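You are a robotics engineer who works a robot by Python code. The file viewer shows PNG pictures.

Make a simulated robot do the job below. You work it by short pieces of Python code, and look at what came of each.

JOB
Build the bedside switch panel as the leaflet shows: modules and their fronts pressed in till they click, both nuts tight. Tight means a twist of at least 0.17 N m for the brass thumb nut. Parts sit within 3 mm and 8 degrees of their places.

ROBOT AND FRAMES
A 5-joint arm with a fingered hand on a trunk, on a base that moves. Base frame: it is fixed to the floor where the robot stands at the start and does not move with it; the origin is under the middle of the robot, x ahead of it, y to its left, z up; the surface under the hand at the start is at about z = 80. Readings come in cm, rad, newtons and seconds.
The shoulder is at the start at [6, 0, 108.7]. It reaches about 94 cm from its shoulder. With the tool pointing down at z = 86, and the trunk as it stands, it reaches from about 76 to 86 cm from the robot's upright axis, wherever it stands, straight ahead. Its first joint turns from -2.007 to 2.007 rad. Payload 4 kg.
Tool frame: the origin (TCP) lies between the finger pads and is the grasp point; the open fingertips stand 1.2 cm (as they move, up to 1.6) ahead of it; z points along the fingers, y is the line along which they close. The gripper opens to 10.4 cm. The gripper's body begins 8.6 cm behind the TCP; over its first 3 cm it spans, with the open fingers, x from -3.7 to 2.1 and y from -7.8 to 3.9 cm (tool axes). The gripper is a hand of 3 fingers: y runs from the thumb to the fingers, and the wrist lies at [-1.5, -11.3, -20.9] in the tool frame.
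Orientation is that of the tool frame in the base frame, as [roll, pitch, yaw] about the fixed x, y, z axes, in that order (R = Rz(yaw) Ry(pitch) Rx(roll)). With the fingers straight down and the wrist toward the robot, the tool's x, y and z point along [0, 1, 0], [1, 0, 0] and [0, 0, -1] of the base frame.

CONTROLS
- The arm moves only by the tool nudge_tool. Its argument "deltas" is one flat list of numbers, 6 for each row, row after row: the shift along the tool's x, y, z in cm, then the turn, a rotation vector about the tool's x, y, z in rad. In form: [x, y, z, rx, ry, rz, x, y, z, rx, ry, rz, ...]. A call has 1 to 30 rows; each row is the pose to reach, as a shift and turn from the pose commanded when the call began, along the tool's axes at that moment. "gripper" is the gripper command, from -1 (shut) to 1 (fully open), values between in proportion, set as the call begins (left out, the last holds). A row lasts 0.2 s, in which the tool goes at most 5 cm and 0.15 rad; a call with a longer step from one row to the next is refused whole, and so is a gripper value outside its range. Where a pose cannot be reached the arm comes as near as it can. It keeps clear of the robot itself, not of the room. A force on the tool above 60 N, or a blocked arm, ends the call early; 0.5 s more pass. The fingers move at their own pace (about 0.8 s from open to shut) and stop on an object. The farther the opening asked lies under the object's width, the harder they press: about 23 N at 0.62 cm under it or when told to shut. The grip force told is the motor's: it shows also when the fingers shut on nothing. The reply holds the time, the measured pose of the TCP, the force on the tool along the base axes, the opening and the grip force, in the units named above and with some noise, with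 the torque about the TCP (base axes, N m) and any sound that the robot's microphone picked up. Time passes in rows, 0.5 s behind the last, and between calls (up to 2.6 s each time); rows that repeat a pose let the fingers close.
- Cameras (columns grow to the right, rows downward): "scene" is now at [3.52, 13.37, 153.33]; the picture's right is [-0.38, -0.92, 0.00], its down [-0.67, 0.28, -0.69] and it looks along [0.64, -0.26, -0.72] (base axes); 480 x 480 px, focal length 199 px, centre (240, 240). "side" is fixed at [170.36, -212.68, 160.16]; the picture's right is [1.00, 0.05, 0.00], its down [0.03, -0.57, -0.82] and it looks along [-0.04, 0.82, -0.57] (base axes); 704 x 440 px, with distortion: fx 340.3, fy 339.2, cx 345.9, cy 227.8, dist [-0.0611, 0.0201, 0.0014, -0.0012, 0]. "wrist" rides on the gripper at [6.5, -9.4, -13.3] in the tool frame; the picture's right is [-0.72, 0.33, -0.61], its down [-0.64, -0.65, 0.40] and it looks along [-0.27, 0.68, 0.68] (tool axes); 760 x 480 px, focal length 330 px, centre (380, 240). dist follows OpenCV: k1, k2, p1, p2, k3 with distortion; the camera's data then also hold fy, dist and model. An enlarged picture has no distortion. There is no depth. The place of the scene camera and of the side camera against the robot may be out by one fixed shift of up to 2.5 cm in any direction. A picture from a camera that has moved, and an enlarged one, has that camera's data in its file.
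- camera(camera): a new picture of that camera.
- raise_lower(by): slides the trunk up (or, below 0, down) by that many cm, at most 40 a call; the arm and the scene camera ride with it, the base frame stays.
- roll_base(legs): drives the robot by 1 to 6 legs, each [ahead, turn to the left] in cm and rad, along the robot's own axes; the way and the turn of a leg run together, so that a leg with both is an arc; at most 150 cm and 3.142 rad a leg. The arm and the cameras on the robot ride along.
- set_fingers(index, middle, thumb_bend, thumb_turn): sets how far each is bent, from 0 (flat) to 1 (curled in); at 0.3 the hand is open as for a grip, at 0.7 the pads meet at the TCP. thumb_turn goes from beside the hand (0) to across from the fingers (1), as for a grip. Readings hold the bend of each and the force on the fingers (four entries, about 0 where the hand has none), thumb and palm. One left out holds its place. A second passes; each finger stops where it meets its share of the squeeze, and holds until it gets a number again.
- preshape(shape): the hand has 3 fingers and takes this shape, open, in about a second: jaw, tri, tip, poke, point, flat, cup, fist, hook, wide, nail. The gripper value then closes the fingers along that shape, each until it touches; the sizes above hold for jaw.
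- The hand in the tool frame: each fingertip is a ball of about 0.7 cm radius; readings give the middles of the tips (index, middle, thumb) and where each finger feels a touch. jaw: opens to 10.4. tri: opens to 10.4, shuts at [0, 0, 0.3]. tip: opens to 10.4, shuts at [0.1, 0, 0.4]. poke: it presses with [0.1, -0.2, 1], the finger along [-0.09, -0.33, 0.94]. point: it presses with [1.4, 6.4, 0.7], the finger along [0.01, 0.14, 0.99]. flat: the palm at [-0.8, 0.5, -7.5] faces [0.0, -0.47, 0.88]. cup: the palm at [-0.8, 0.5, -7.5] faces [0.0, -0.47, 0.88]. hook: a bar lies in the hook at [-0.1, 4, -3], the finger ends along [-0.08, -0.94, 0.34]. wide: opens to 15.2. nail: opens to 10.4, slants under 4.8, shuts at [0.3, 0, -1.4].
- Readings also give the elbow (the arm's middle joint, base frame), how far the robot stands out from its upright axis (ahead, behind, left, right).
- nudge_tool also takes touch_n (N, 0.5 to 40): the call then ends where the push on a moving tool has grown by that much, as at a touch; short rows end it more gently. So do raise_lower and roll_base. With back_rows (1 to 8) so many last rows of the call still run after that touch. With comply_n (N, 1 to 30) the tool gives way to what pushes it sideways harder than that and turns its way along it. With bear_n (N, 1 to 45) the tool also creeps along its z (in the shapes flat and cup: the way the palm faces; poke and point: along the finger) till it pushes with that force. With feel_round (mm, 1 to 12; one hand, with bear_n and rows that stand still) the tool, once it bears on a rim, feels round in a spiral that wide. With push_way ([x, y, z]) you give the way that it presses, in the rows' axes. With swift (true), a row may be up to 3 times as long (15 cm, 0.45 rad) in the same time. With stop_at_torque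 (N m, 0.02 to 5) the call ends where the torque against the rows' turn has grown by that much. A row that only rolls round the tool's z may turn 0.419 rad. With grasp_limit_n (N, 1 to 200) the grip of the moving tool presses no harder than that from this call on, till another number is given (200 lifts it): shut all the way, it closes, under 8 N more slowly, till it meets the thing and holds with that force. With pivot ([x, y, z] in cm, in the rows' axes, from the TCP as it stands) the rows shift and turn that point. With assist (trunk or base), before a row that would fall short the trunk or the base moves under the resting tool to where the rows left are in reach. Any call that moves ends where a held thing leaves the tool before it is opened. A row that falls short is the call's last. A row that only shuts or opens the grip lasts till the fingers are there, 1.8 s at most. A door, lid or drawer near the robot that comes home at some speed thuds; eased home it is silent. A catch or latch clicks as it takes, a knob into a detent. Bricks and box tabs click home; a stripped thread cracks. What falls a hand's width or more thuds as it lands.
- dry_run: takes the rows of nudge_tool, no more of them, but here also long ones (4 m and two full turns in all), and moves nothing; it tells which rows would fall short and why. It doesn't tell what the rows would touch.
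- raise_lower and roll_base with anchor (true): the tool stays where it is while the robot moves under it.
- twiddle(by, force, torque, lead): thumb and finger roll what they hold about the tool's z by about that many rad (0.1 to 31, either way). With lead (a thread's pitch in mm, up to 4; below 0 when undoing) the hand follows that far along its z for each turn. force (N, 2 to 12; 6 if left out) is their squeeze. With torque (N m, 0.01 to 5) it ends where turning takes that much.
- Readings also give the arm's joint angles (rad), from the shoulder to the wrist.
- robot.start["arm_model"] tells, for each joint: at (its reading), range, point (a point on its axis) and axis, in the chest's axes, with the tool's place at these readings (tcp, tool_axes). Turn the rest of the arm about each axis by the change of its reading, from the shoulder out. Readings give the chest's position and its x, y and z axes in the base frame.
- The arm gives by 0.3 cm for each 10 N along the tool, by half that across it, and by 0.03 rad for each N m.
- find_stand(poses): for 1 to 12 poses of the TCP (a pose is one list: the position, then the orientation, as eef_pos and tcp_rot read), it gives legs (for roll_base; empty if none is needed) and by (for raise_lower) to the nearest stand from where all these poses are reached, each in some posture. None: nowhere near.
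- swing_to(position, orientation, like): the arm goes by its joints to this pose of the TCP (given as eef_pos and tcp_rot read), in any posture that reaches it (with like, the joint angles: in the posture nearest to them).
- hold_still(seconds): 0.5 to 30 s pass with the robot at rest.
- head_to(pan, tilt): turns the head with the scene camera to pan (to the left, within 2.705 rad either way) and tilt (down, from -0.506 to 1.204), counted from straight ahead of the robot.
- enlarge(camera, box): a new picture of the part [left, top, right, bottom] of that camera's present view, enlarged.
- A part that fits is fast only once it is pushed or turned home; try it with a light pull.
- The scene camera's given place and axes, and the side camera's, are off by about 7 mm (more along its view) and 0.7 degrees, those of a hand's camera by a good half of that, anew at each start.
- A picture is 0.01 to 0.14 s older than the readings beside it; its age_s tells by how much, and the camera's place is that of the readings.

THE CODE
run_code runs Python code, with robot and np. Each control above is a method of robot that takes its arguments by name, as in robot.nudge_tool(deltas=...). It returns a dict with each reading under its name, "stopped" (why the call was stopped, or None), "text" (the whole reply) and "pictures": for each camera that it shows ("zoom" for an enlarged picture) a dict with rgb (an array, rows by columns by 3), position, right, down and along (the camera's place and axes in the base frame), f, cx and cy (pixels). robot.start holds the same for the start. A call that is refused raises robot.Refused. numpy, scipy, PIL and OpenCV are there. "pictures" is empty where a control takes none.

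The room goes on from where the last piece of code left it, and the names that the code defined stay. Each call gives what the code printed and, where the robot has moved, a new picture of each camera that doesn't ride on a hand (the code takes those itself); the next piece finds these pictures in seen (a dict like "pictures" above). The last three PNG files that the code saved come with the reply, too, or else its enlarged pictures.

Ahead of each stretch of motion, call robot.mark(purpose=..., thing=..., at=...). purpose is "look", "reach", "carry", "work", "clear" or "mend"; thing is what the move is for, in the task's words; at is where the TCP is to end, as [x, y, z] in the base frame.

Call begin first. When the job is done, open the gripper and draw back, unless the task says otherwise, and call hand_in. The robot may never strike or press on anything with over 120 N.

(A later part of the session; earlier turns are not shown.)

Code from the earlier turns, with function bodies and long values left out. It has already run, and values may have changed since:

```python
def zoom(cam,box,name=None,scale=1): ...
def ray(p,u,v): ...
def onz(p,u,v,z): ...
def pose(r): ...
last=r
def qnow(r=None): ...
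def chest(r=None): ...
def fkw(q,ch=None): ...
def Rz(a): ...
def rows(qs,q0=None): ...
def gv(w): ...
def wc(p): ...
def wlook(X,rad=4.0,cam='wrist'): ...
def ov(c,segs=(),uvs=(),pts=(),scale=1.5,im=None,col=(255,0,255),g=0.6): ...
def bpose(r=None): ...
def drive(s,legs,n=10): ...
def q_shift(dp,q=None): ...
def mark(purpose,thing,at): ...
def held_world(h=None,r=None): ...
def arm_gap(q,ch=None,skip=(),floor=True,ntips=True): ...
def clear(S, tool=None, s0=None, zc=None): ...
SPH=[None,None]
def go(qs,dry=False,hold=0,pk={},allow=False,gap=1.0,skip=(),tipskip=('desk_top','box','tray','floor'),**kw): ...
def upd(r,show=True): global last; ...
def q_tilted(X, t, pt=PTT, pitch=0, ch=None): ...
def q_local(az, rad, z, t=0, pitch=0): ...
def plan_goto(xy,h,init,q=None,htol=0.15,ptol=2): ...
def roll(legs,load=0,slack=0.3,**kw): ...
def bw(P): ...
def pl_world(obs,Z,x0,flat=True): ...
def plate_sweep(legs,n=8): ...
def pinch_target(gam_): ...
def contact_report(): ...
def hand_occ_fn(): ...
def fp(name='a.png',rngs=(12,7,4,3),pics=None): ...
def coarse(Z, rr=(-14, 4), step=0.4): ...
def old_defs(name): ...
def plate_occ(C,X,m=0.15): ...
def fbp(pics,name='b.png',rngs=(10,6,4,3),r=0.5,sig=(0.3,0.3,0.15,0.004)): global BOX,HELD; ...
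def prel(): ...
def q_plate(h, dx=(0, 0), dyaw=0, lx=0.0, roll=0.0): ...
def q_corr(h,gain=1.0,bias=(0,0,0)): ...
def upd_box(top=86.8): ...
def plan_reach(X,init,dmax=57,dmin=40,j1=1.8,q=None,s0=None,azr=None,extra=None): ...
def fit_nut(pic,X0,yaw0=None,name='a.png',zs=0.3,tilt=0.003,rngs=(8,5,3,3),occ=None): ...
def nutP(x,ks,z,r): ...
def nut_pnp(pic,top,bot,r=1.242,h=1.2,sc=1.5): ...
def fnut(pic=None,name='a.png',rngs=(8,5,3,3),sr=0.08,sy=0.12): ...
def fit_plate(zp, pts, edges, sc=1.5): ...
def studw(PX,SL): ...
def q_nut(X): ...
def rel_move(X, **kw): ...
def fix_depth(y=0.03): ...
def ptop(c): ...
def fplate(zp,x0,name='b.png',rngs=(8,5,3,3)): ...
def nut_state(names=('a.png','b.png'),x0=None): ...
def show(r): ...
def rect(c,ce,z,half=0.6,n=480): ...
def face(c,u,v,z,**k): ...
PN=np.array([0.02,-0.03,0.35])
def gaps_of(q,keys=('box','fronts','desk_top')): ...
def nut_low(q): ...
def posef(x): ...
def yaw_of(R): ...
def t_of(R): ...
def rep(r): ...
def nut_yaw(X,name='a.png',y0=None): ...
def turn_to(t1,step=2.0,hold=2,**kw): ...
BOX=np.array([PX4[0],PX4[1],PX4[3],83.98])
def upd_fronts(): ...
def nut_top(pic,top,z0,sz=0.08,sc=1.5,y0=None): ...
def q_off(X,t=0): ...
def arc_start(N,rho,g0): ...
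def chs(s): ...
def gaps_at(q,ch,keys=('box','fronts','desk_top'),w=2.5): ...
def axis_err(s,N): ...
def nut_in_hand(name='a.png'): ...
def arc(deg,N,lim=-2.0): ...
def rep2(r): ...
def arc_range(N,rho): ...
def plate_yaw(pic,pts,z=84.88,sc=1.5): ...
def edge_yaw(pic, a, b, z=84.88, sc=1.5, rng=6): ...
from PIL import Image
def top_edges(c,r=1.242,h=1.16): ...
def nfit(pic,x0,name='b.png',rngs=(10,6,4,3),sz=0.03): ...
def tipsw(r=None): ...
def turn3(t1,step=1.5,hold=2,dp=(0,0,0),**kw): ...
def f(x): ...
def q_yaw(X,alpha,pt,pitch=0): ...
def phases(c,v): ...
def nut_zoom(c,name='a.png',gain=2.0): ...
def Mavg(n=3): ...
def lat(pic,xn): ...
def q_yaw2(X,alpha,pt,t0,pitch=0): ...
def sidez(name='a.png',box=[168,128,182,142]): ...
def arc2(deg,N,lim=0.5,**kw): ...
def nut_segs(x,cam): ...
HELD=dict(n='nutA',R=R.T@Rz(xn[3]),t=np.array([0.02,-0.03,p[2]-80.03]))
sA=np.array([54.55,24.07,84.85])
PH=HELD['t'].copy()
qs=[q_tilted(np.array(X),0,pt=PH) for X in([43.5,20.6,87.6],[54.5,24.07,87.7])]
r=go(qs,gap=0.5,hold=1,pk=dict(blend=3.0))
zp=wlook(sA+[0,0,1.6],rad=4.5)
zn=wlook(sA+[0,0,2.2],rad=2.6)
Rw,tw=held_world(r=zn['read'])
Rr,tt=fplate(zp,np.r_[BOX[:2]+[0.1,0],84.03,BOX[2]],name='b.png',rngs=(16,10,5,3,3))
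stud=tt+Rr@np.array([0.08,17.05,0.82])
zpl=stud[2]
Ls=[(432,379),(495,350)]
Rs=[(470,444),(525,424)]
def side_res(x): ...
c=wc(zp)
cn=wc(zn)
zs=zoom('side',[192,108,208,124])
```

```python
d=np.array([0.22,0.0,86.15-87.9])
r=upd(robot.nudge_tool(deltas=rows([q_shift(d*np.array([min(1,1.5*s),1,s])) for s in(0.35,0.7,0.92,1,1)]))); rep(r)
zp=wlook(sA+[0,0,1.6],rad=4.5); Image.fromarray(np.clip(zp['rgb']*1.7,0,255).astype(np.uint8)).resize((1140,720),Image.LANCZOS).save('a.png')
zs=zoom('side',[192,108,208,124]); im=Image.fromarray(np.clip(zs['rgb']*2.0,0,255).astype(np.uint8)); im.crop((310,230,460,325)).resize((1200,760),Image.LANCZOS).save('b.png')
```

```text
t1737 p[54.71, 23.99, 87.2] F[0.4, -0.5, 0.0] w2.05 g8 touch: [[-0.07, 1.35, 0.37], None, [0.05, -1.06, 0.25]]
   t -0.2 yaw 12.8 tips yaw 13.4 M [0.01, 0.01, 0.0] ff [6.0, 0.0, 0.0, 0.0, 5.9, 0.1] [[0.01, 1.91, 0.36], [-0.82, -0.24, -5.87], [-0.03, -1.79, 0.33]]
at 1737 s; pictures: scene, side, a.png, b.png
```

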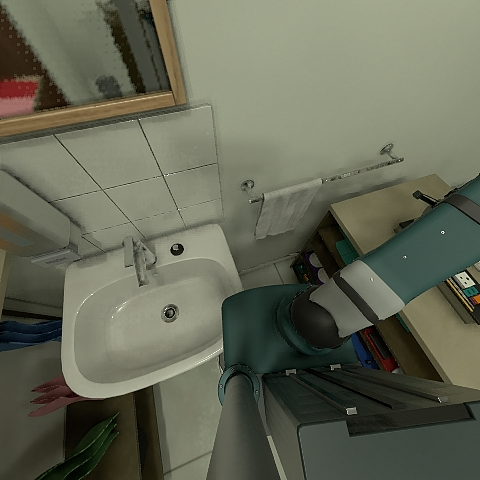

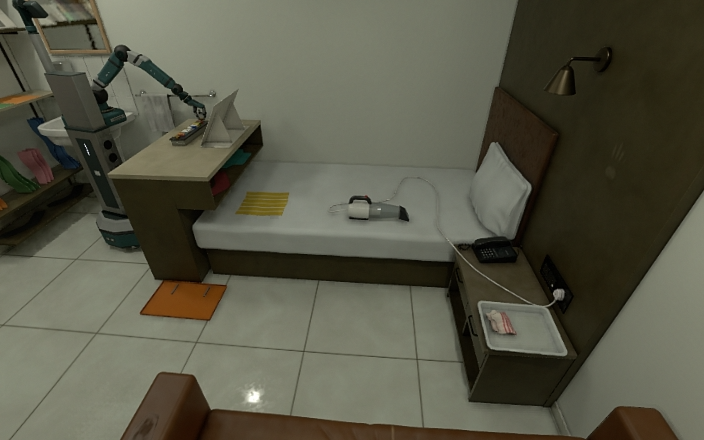

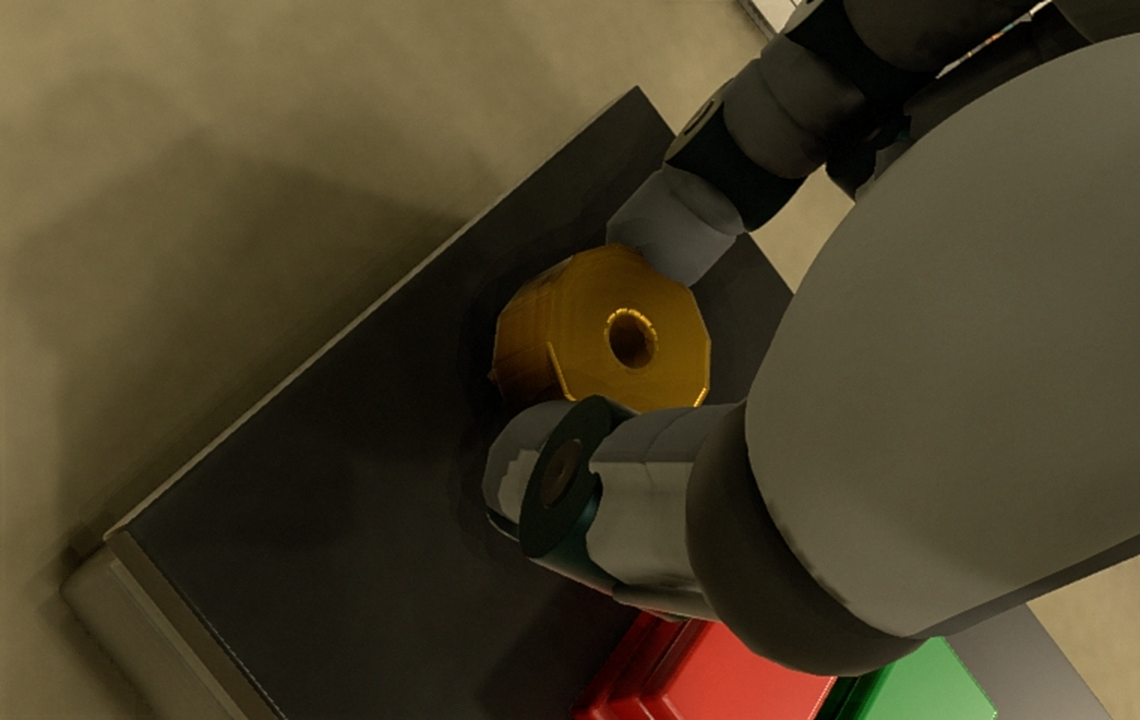

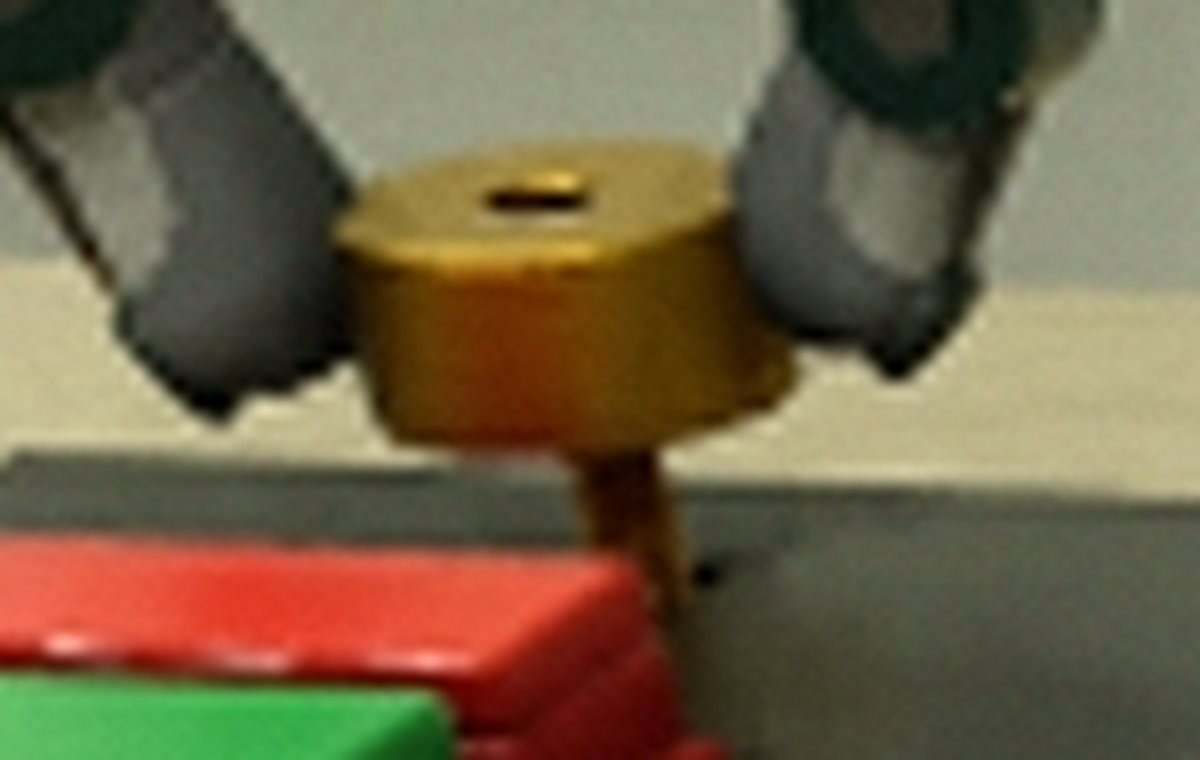

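```python
c=wc(zp); z=84.87; A,B=onz(c,638/1.5,85/1.5,z),onz(c,125/1.5,526/1.5,z); st=(A+B)/2+[-0.05,-2.0,0]; print(np.linalg.norm(A-B),st)
fnut(name='a.png'); fix_depth(0.06); Rw,tw=held_world(); print(tw)
e=st-tw; e[2]=0; print(e); e=np.clip(e*0.7,-0.12,0.12)
path=[q_shift(e+[0,0,-dz]) for dz in np.arange(0.1,1.2,0.13)]
r=upd(robot.nudge_tool(deltas=rows(path),touch_n=2)); rep(r); print(held_world()[1])
zs=zoom('side',[192,108,208,124]); im=Image.fromarray(np.clip(zs['rgb']*2.0,0,255).astype(np.uint8)); im.crop((310,230,460,325)).resize((1200,760),Image.LANCZOS).save('b.png')
zp=wlook(sA+[0,0,1.2],rad=2.5); Image.fromarray(np.clip(zp['rgb']*1.7,0,255).astype(np.uint8)).resize((1140,720),Image.LANCZOS).save('a.png')
```

```text
9.97345939400666 [54.872 24.047 84.87 ]
held origin [-0.003  0.015  1.078] centre [0.004 0.019 0.278] axis [ 0.009  0.005 -1.   ] change [-0.01 -0.04 -0.05] [ 0.2 -1.  -1.3] 113 0.99 [0.007 0.013 0.019 0.006 0.004 0.02 ]
origin [-0.032  0.056  1.137]
[54.772 23.967 86.063]
[0.1  0.08 0.  ]
t1739 p[54.78, 24.1, 86.36] F[-0.1, 0.2, 0.7] w2.24 g7 touch: [[-0.07, 1.22, 0.3], None, [0.09, -1.19, 0.29]] stopped: stopped in row 8: the force on the tool changed by as much as was asked; the commanded pose now lies on the ro
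   t -0.1 yaw 12.9 tips yaw 12.7 M [0.04, -0.01, 0.01] ff [6.2, 0.0, 0.0, 0.0, 6.6, 0.1] [[-0.04, 1.62, 0.25], [-0.82, -0.24, -5.87], [-0.03, -1.79, 0.33]]
[54.841 24.079 85.223]
at 1739 s; pictures: scene, side, b.png, a.png
```

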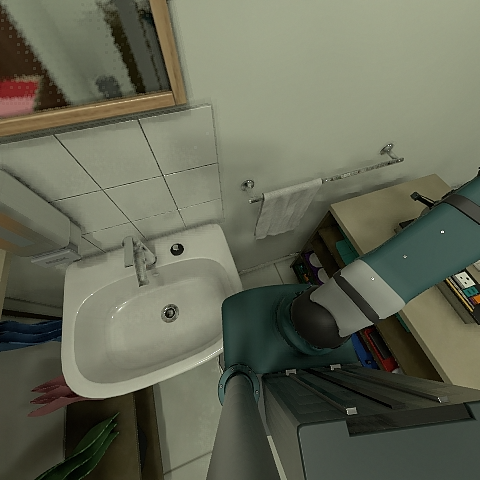

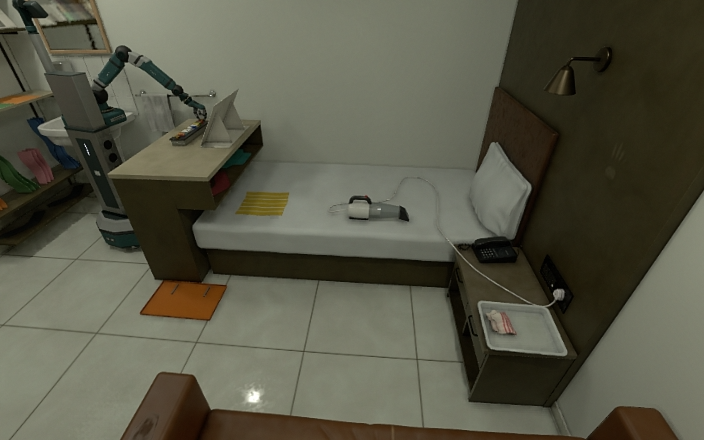

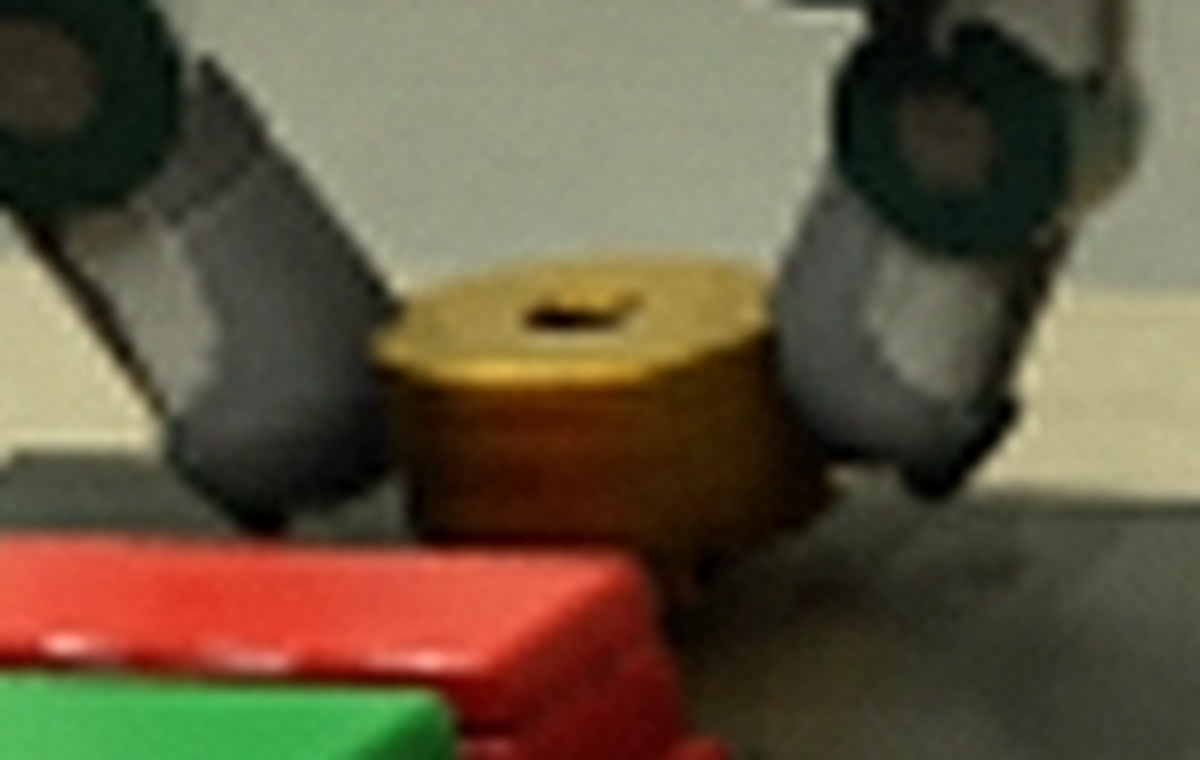

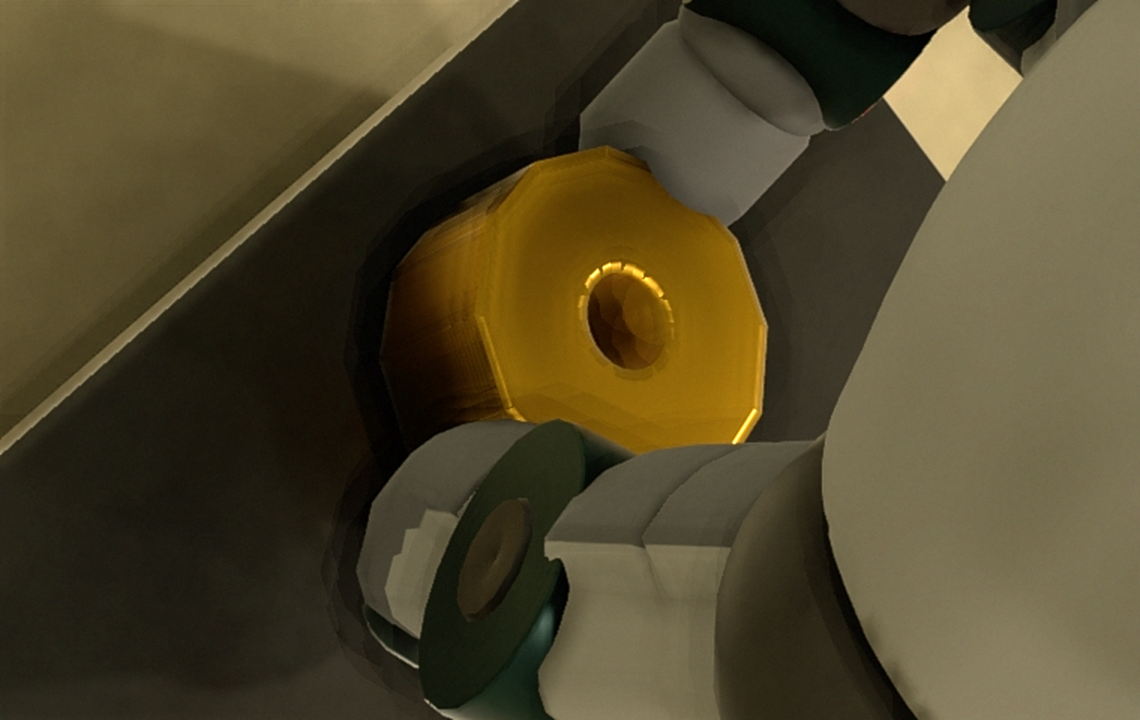

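```python
last['stopped']=None; mark('work','brass thumb nut (stud 1)',pose(last)[0]+[0,0,-0.3])
r=upd(robot.twiddle(by=12.6,force=8,lead=1.0)); rep(r); print(r['text'][:60].replace('\n',' '),[l for l in r['text'].split('\n') if 'roll' in l or 'stroke' in l]); HELD=None
zs=zoom('side',[192,108,208,124]); im=Image.fromarray(np.clip(zs['rgb']*2.0,0,255).astype(np.uint8)); im.crop((310,230,460,325)).resize((1200,760),Image.LANCZOS).save('b.png')
zp=wlook(sA+[0.3,0,1.2],rad=2.5); Image.fromarray(np.clip(zp['rgb']*1.7,0,255).astype(np.uint8)).resize((1140,720),Image.LANCZOS).save('a.png')
```

```text
t1777 p[54.82, 24.05, 86.13] F[-0.6, 0.5, -0.6] w2.80 g0
   t -0.2 yaw 12.8 tips yaw 25.2 M [-0.03, -0.05, -0.03] ff [0.0, 0.0, 0.1, 0.0, 0.1, 0.1] [[0.48, 2.21, 0.37], [-0.81, -0.27, -5.17], [-0.46, -2.05, 0.3]]
clock: 1776.9 eef_pos: [54.82, 24.05, 86.13] tcp_rot: [-3.14 ['fingers rolled: 12.636', 'strokes: 19']
at 1777 s; pictures: scene, side, b.png, a.png
```

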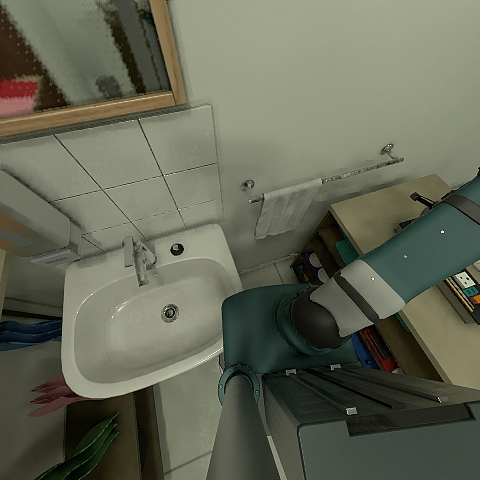

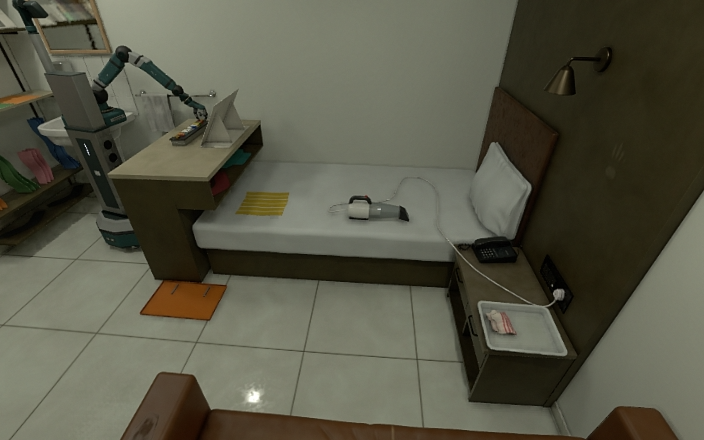

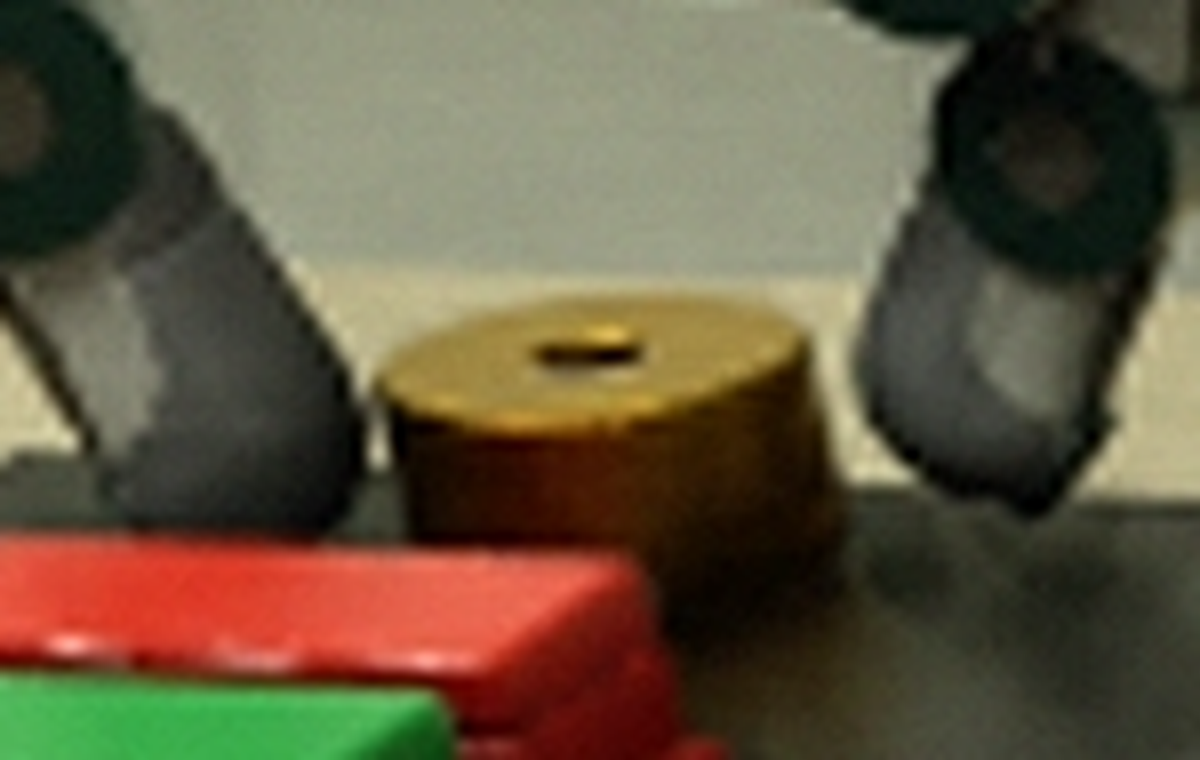

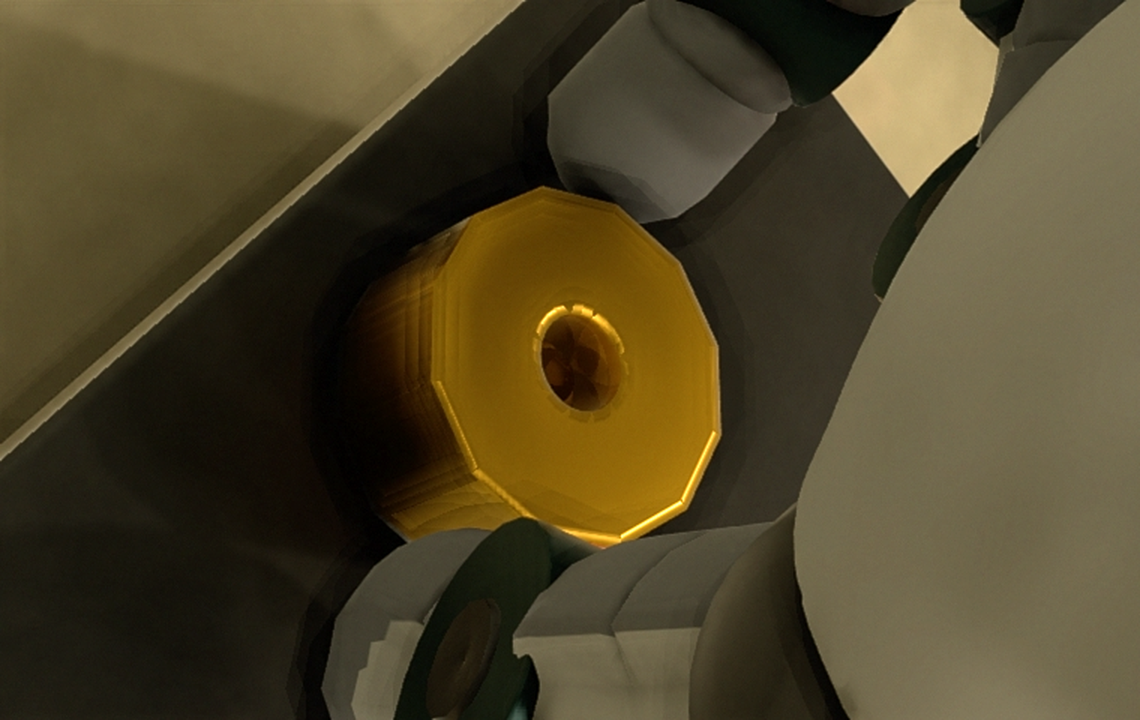

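```python
r=upd(robot.twiddle(by=13.0,force=9,lead=0.3)); rep(r); print([l for l in r['text'].split('\n') if 'roll' in l or 'stroke' in l or 'stop' in l])
zs=zoom('side',[192,108,208,124]); im=Image.fromarray(np.clip(zs['rgb']*2.0,0,255).astype(np.uint8)); im.crop((310,230,460,325)).resize((1200,760),Image.LANCZOS).save('b.png')
zp=wlook(sA+[0.3,0,1.2],rad=2.5); Image.fromarray(np.clip(zp['rgb']*1.7,0,255).astype(np.uint8)).resize((1140,720),Image.LANCZOS).save('a.png')
```

```text
t1812 p[54.81, 24.04, 85.92] F[1.49, 0.03, 4.06] w1.90 g9 touch: [[0.09, 1.37, 0.72], None, [0.0, -1.13, 0.24]] stopped: the wrist has no room to roll
   t -0.2 yaw 12.8 tips yaw 11.4 M [0.03, -0.13, -0.02] ff [12.8, 0.0, 0.1, 0.1, 8.5, 0.0] [[0.01, 1.59, 0.38], [-0.8, -0.35, -5.8], [0.09, -1.62, 0.29]]
['stops so far: 2', 'fingers rolled: 9.442', 'strokes: 14', 'stopped: the wrist has no room to roll']
at 1812 s; pictures: scene, side, b.png, a.png
```

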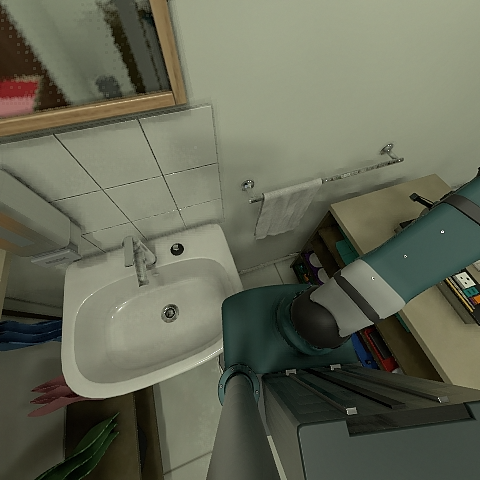

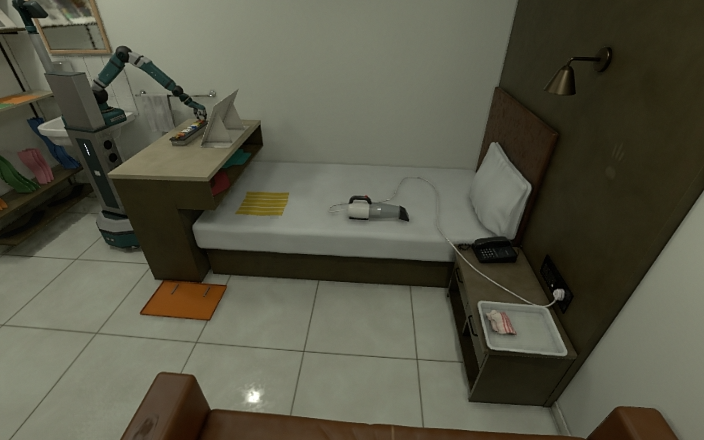

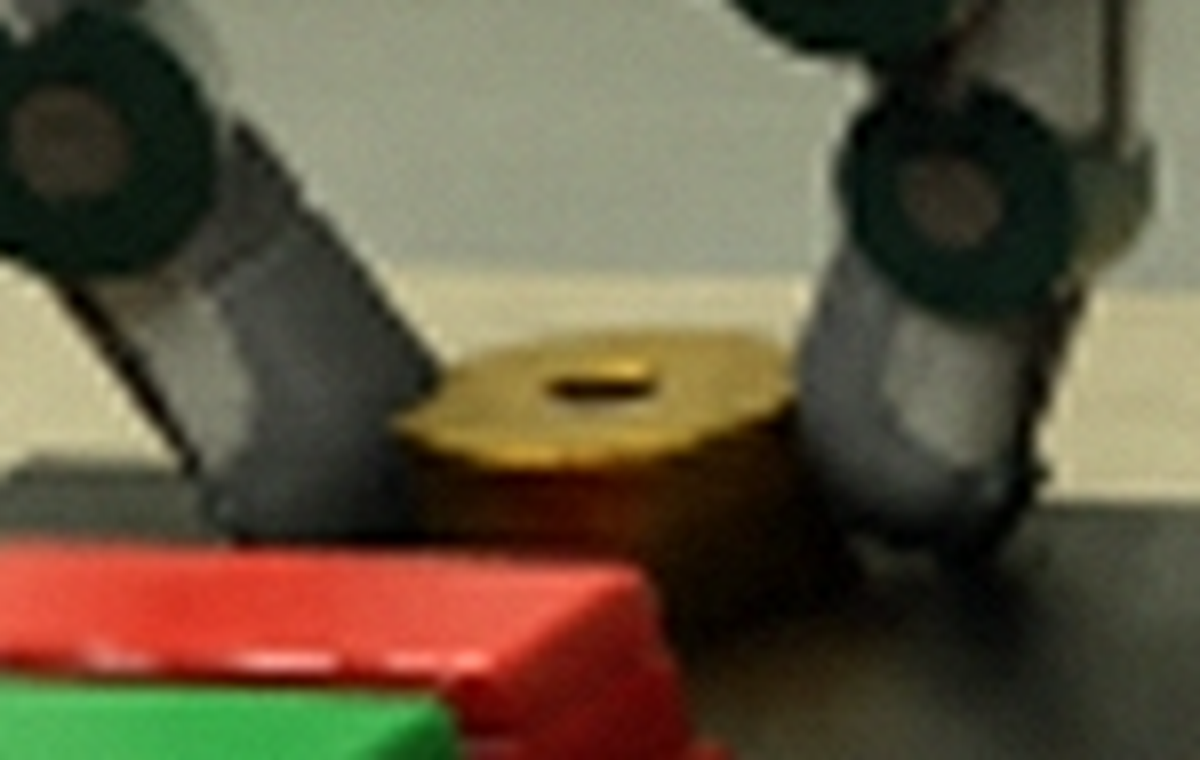

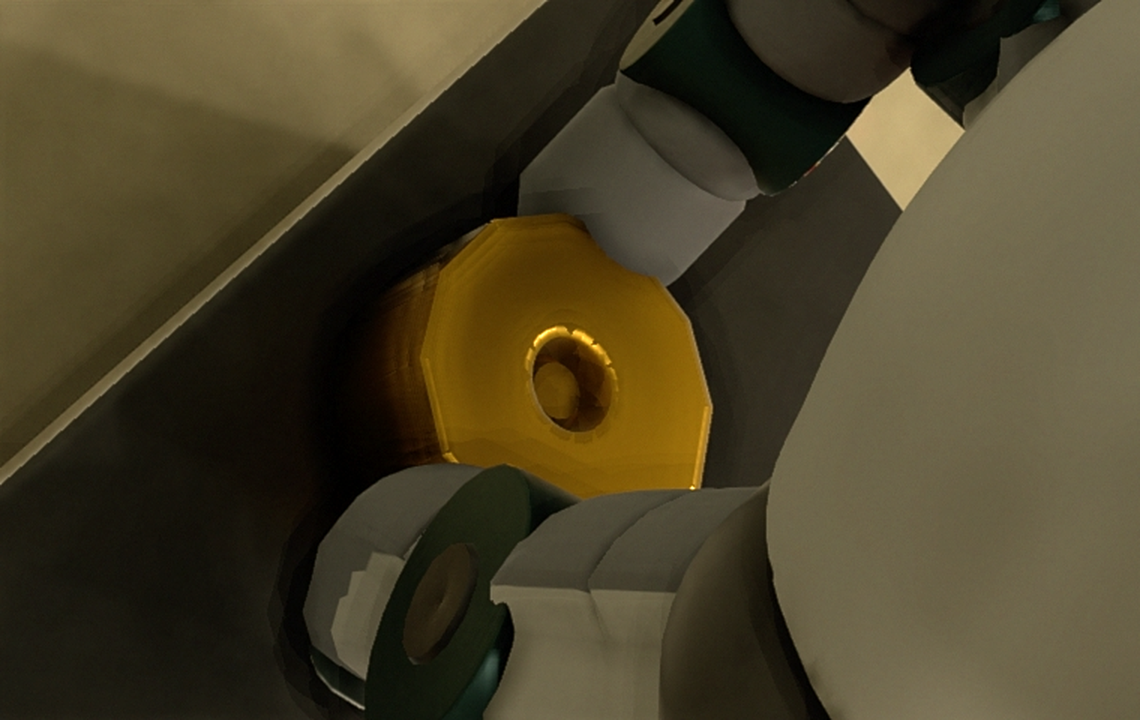

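```python
last['stopped']=None; q0=qnow(); q=q_shift([0.0,0,0.19])
r=upd(robot.nudge_tool(deltas=rows([q0,q,q]),gripper=gv(2.9))); rep(r)
zp=wlook(sA+[0.3,0,1.2],rad=2.5); x1=nfit(zp,np.r_[54.87,24.05,84.9,np.radians(2)],rngs=(24,16,10,6,4,3),sz=0.05); lat(zp,x1)
z1=zp
r=upd(robot.twiddle(by=3.0,force=12)); rep(r); print([l for l in r['text'].split('\n') if 'roll' in l or 'stroke' in l or 'stop' in l])
zp=wlook(sA+[0.3,0,1.2],rad=2.5); Image.fromarray(np.clip(zp['rgb']*1.7,0,255).astype(np.uint8)).resize((1140,720),Image.LANCZOS).save('a.png')
```

```text
t1814 p[54.87, 24.02, 86.16] F[0.1, 0.3, 0.1] w2.95 g0
   t -0.2 yaw 12.8 tips yaw 13.2 M [-0.05, 0.01, 0.01] ff [0.1, 0.1, 0.0, 0.0, 0.0, 0.1] [[0.01, 2.28, 0.42], [-0.76, -0.45, -5.01], [-0.02, -2.12, 0.36]]
nut [54.878 23.943 84.871] vertex 10.66 192 0.86 [0.012 0.005 0.016 0.018]
   along [ 2.29 -0.48 -2.11] left [ 0.09 -0.67  0.06] h [0.88 6.29 0.9 ]
t1822 p[54.87, 24.0, 86.16] F[1.09, 0.38, 0.12] w2.44 g0 stopped: it turns too hard, or the strokes slip, at about 0.23 N m
   t -0.1 yaw 12.7 tips yaw 10.9 M [0.01, -0.03, -0.02] ff [0.0, 0.1, 0.0, 0.0, 0.1, 0.0] [[-0.01, 2.07, 0.5], [-0.94, -0.27, -5.04], [0.12, -2.1, 0.24]]
['stops so far: 2', 'fingers rolled: 0.89', 'strokes: 2', 'stopped: it turns too hard, or the strokes slip, at about 0.23 N m']
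at 1822 s; pictures: scene, side, b.png, a.png
```

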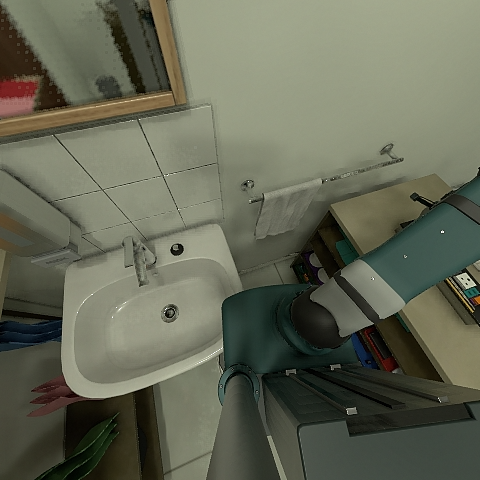

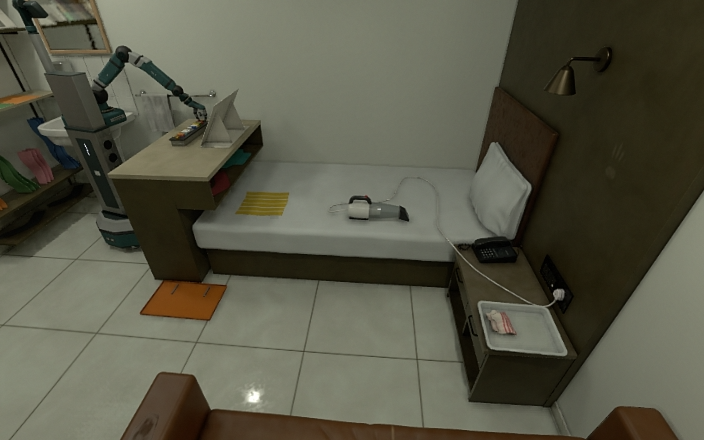

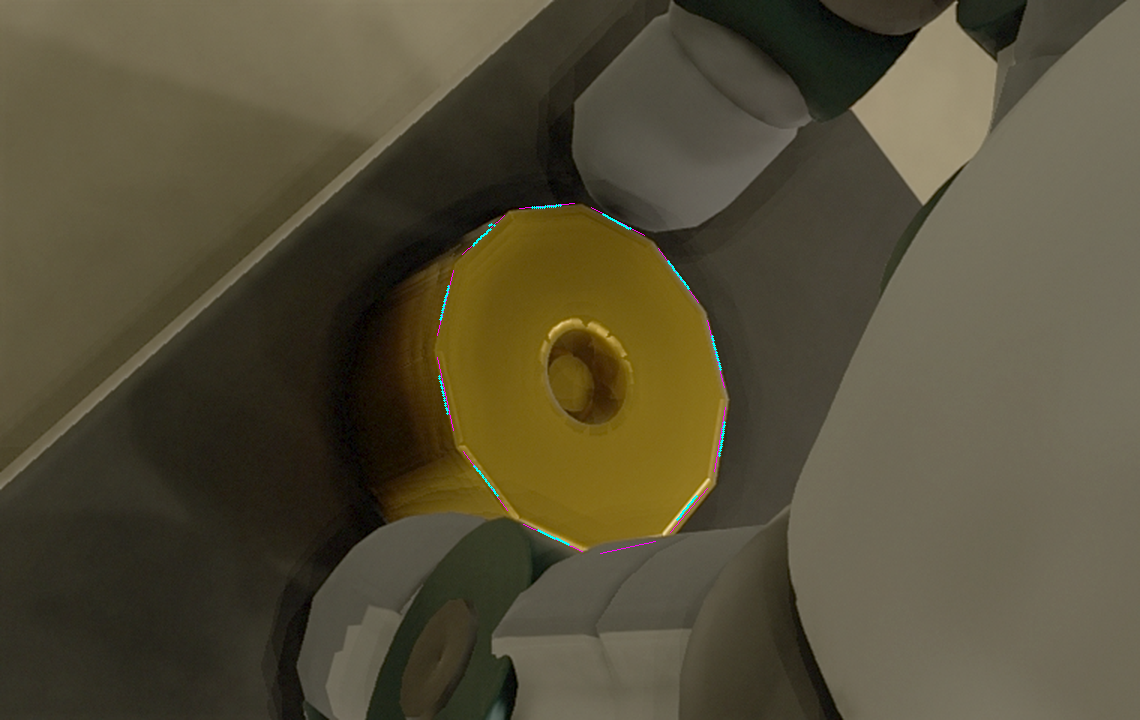

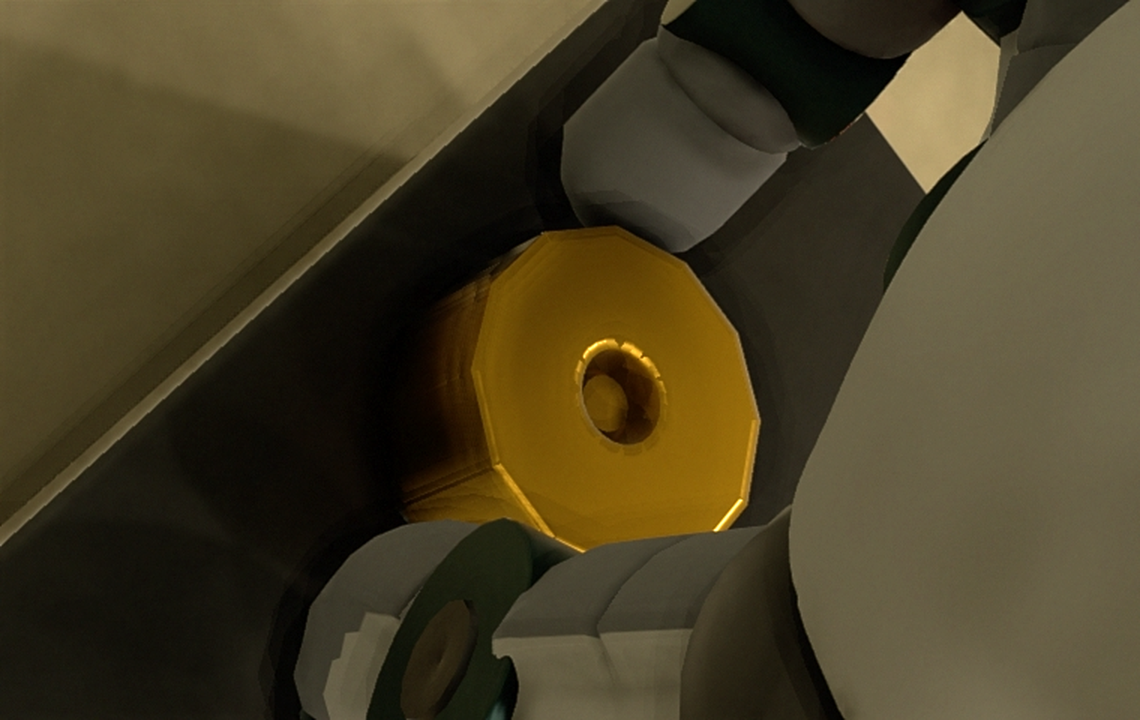

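```python
top={-1:(542,232),0:(617,226),1:(688,262),2:(741,335),3:(761,422),4:(747,503),7:(555,540),8:(497,467),9:(472,370),10:(490,282)}
xq=nut_top(zp,top,84.88,sz=0.05)
print(edge_yaw(zp,(5,540),(610,8)),edge_yaw(zp,(868,118),(922,190)))
top1={-1:(509,211),0:(583,204),1:(654,241),2:(707,313),3:(729,399),4:(715,483),5:(667,536),7:(518,519),8:(461,449),9:(437,353),10:(456,261)}
nut_top(z1,top1,84.88,sz=0.05); print(edge_yaw(z1,(5,482),(555,5)),edge_yaw(z1,(853,113),(918,200)))
cA=np.r_[xq[:2],84.8]; vA=np.degrees(xq[3])%30
for t in(-72,-68,-62,-55,-45): 
    q=q_tilted(cA+[0,0,0.85],np.radians(t),pt=PN); a=yaw_of(fkw(q)[1]); print(t,round(a,1),'phase',round((a-vA)%30,1))
s=bpose(); v=cA[:2]-s[:2]; print(s,'ahead',v@np.array([np.cos(s[2]),np.sin(s[2])]),np.linalg.norm(v))
```

```text
nut [54.904 23.679 84.938] vertex 0 at 40.5 res 1.11
-3.8260518702799544 -3.8395345432678454
nut [54.841 23.947 84.882] vertex 0 at 41.2 res 1.02
-3.5182481210330536 -3.463445306729554
-72 68.4 phase 27.9
-68 67.6 phase 27.1
-62 66.1 phase 25.6
-55 63.7 phase 23.2
-45 59.1 phase 18.6
[-7.254  3.161  1.299] ahead 36.45926758300192 65.4569163530249
at 1822 s; pictures: none, as the robot has not moved
```

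```python
BOX[2]=np.radians(-3.8); BOX[:2]=cA[:2]-(Rz(BOX[2])@[0.08,17.05,0])[:2]; upd_box(84.8); upd_fronts(); print(BOX)
zc=chest()[0][2]
def ch_of(s): return (np.array([s[0],s[1],zc]),Rz(s[2]))
for rad in(68,71,74,77,80):
    out=[]
    for gb in(40,36,32,28,24,20,17):
        g=np.radians(gb); S=np.array([[cA[0]-rad*np.cos(g),cA[1]-rad*np.sin(g),g+np.pi/2]]); SPH[1]=None; G=clear(S).ravel()
        try:
            q=q_tilted(cA+[0,0,0.85],np.radians(-68),pt=PN,ch=ch_of(S[0])); a=yaw_of(fkw(q,ch_of(S[0]))[1])
        except AssertionError: a=np.nan
        out.append('%d:%.1f(%d) a%.0f'%(gb,G.min(),G.argmin(),a))
    print(rad,out)
```

```text
[53.694  6.672 -0.066 83.98 ]
68 ['40:-2.2(0) a89', '36:1.4(0) a85', '32:4.4(0) a81', '28:6.8(0) a77', '24:6.0(2) a73', '20:1.6(2) a69', '17:-1.6(2) a66']
71 ['40:-0.3(0) a89', '36:3.5(0) a85', '32:6.9(0) a81', '28:9.5(0) a77', '24:5.0(2) a73', '20:0.4(2) a69', '17:-3.0(2) a66']
74 ['40:1.6(0) a89', '36:5.6(0) a85', '32:9.3(0) a81', '28:9.4(2) a77', '24:4.3(2) a73', '20:-0.7(2) a69', '17:-4.3(2) a66']
77 ['40:3.5(0) a89', '36:7.7(0) a85', '32:11.6(0) a81', '28:9.2(2) a77', '24:3.8(2) a73', '20:-1.5(2) a69', '17:-5.4(2) a66']
80 ['40:5.4(0) a89', '36:9.7(0) a85', '32:13.8(0) a81', '28:9.1(2) a77', '24:3.6(2) a73', '20:-2.0(2) a69', '17:-6.1(2) a66']
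at 1822 s; pictures: none, as the robot has not moved
```

```python
zw=wlook(bw([-1.0,13.5,1.5]),rad=4.0); c=dict(wc(zw)); c['rgb']=np.clip(zw['rgb']*1.8,0,255).astype(np.uint8)
segs=[]
for y,z in((13.7,0.85),(13.7,2.5),(13.2,2.5)): segs.append((bw([-2.4,y,z]),bw([2.4,y,z])))
segs+= [(bw([-2.4,13.7,0.85]),bw([-2.4,10,0.85])),(bw([-2.4,13.7,2.5]),bw([-2.4,10,2.5])),(bw([-2.4,13.7,0.85]),bw([-2.4,13.7,2.5]))]
ov(c,segs).save('a.png'); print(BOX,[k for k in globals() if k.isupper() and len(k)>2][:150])
```

```text
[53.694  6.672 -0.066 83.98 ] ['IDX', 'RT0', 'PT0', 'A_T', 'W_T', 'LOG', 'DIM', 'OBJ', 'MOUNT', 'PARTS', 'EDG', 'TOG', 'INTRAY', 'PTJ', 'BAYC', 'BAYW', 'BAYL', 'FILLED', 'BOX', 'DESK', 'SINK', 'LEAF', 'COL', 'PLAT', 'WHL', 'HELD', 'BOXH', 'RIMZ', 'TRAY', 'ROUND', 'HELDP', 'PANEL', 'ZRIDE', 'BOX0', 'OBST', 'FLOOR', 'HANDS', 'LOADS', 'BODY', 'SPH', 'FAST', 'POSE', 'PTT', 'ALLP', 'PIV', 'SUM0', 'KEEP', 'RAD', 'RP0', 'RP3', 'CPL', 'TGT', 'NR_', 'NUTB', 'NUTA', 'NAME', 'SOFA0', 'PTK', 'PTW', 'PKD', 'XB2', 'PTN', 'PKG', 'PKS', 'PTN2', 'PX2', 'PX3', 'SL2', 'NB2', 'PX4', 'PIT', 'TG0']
at 1822 s; pictures: a.png
```

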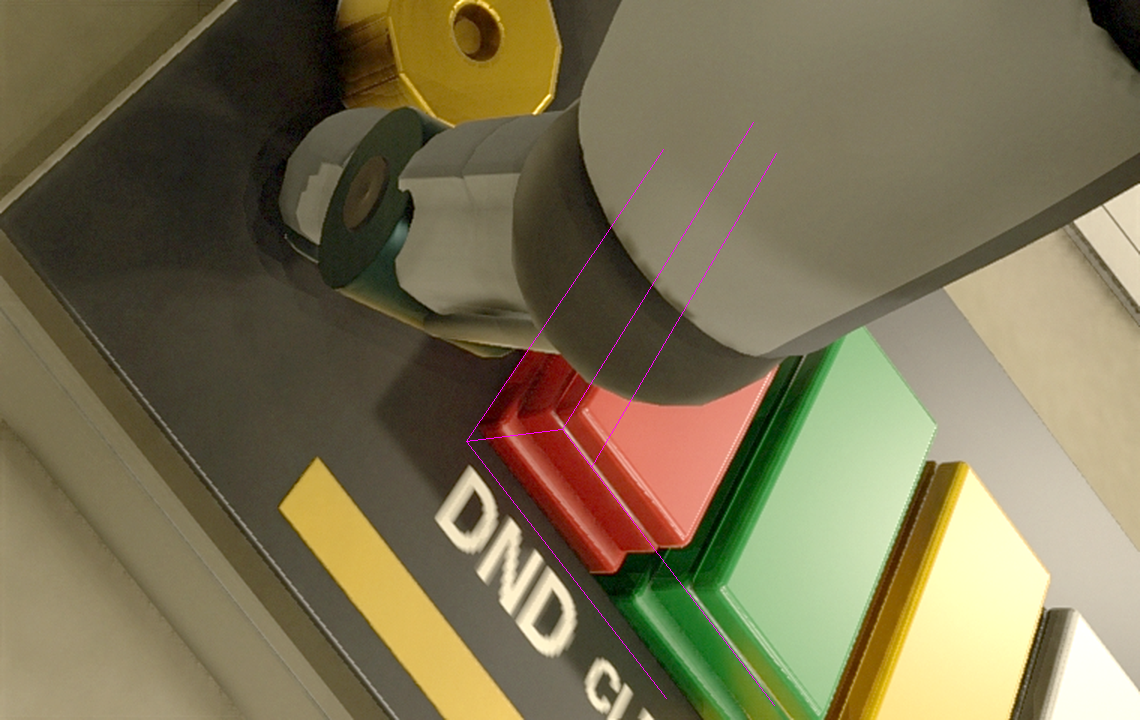

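```python
g=np.radians(37.6); rad=74.5; SG=np.array([cA[0]-rad*np.cos(g),cA[1]-rad*np.sin(g),g+np.pi/2]); print(SG)
qg=q_tilted(cA+[0,0,7.5],np.radians(-45),pt=PN,ch=ch_of(SG)); print(qg,fkw(qg)[0],arm_gap(qg))
qf=q_tilted(cA+[0,0,0.85],np.radians(-70),pt=PN,ch=ch_of(SG)); print('yaw there',yaw_of(fkw(qf,ch_of(SG))[1]),arm_gap(qf,ch_of(SG),skip=('box','fronts')))
legs=plan_goto(SG[:2],SG[2],[[-12,0.2],[-14,0.7]],q=qg,htol=0.004,ptol=0.3)
S=drive(bpose(),legs,6)
for s_ in S: print(s_.round(2),fkw(qg,ch_of(s_))[0].round(1),arm_gap(qg,ch_of(s_)))
```

```text
[ -4.121 -21.777   2.227]
[ 1.619  0.806  1.45  -0.086 -1.029] [ 64.436 -16.624  92.554] (2.1, 'leaf2', 'knM')
yaw there 86.83606139061543 (1.4, 'desk_top', 'cam')
legs [[-12.04, 0.1798], [-14.41, 0.7523]] viol -0.153 end [ -5.5 -22.2] 128
Traceback (most recent call last):
  File "code606", line 5, in <module>
    S=drive(bpose(),legs,6)
  File "code26", line 16, in drive
    for a,t in legs:
               ^^^^
TypeError: 'NoneType' object is not iterable
at 1822 s; pictures: none, as the robot has not moved
```

```python
for az,rd in((-62,56),(-70,56),(-78,56)):
    qr=q_local(np.radians(az),rd,93.0,t=np.radians(-35)); print(az,fkw(qr)[0].round(1),arm_gap(qr),fkw(qr,ch_of(SG))[0].round(1),arm_gap(qr,ch_of(SG)))
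    legs=plan_goto(SG[:2],SG[2],[[-10,-0.1],[-16,0.9]],q=qr,htol=0.004,ptol=0.3)
```

```text
-62 [49.  21.1 93.3] (6.1, 'fronts', 'index') [15.2 34.  93.4] (4.6, 'towel', 'knM')
legs [[-17.56, 0.5138], [-8.14, 0.4104]] viol -0.000 end [ -4.  -21.5] 127
-70 [50.1 13.4 93.3] (5.5, 'fronts', 'index') [22.1 30.3 93.4] (8.1, 'towel', 'knM')
legs [[-17.57, 0.514], [-8.13, 0.4101]] viol -0.000 end [ -4.  -21.5] 127
-78 [50.2  5.6 93.3] (5.5, 'fronts', 'index') [28.4 25.7 93.4] (12.4, 'towel', 'knI')
legs [[-17.56, 0.5138], [-8.14, 0.4104]] viol -0.000 end [ -4.  -21.5] 127
at 1822 s; pictures: none, as the robot has not moved
```

```python
last['stopped']=None; mark('reach','brass thumb nut (stud 1)',cA+[0,0,1.0])
qr=q_local(np.radians(-78),56,93.0,t=np.radians(-35))
r=go([q_shift([0,0,4.0]),qr],gap=-9,skip=('box','fronts'),pk=dict(blend=1.5),gripper=gv(2.9)); rep(r)
assert r['eef_pos'][2]>92
legs=plan_goto(SG[:2],SG[2],[[-17.5,0.51],[-8.1,0.41]],htol=0.004,ptol=0.3)
r=roll(legs)
s=bpose(); v=cA[:2]-s[:2]; print('ahead',v@np.array([np.cos(s[2]),np.sin(s[2])]),np.linalg.norm(v))
q=q_tilted(cA+[0,0,3.3],np.radians(-40),pt=PN); print(yaw_of(fkw(q_tilted(cA+[0,0,0.85],np.radians(-70),pt=PN))[1]))
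r=go([q_tilted(cA+[-5,0,6.5],np.radians(-38),pt=PN),q],gap=0.8,hold=1); rep(r)
zp=wlook(cA+[0,0,1.0],rad=4.2); Image.fromarray(np.clip(zp['rgb']*1.6,0,255).astype(np.uint8)).resize((1140,720),Image.LANCZOS).save('a.png')
xn=nfit(zp,np.r_[cA[:2],84.88,np.radians(vA)],rngs=(24,16,10,6,4,3),sz=0.01)
```

```text
t1824 p[50.19, 5.61, 93.38] F[-0.9, 1.0, -1.0] w2.64 g0
   t -35.0 yaw 35.7 tips yaw 33.3 M [-0.01, -0.01, 0.03] ff [0.1, 0.0, 0.0, 0.0, 0.0, 0.0] [[-0.06, 2.07, 0.54], [-0.95, -0.35, -4.69], [0.0, -2.26, 0.31]]
legs [[-17.5, 0.5144], [-8.2, 0.4095]] viol -0.000 end [ -4.  -21.5] 127
t1827 p[28.81, 25.87, 93.15] F[0.2, -1.0, 0.3] w2.64 g0
base [ -4.13 -21.32] 127.1 planned [ -4.02 -21.5 ] 127.4 read [-3.96, -21.35, 2.219]
ahead 0.3303932268374344 74.22995864797174
86.54055825642561
t1830 p[54.91, 23.54, 88.63] F[-0.8, -0.5, -0.3] w2.64 g0
   t -40.0 yaw 74.9 tips yaw 72.3 M [0.02, 0.02, -0.02] ff [0.0, 0.0, 0.0, 0.0, 0.0, 0.0] [[-0.06, 2.07, 0.54], [-0.95, -0.35, -4.69], [0.0, -2.26, 0.31]]
nut [55.076 23.659 84.894] vertex 10.50 208 0.84 [0.015 0.005 0.009 0.03 ]
at 1830 s; pictures: scene, side, a.png, b.png
```

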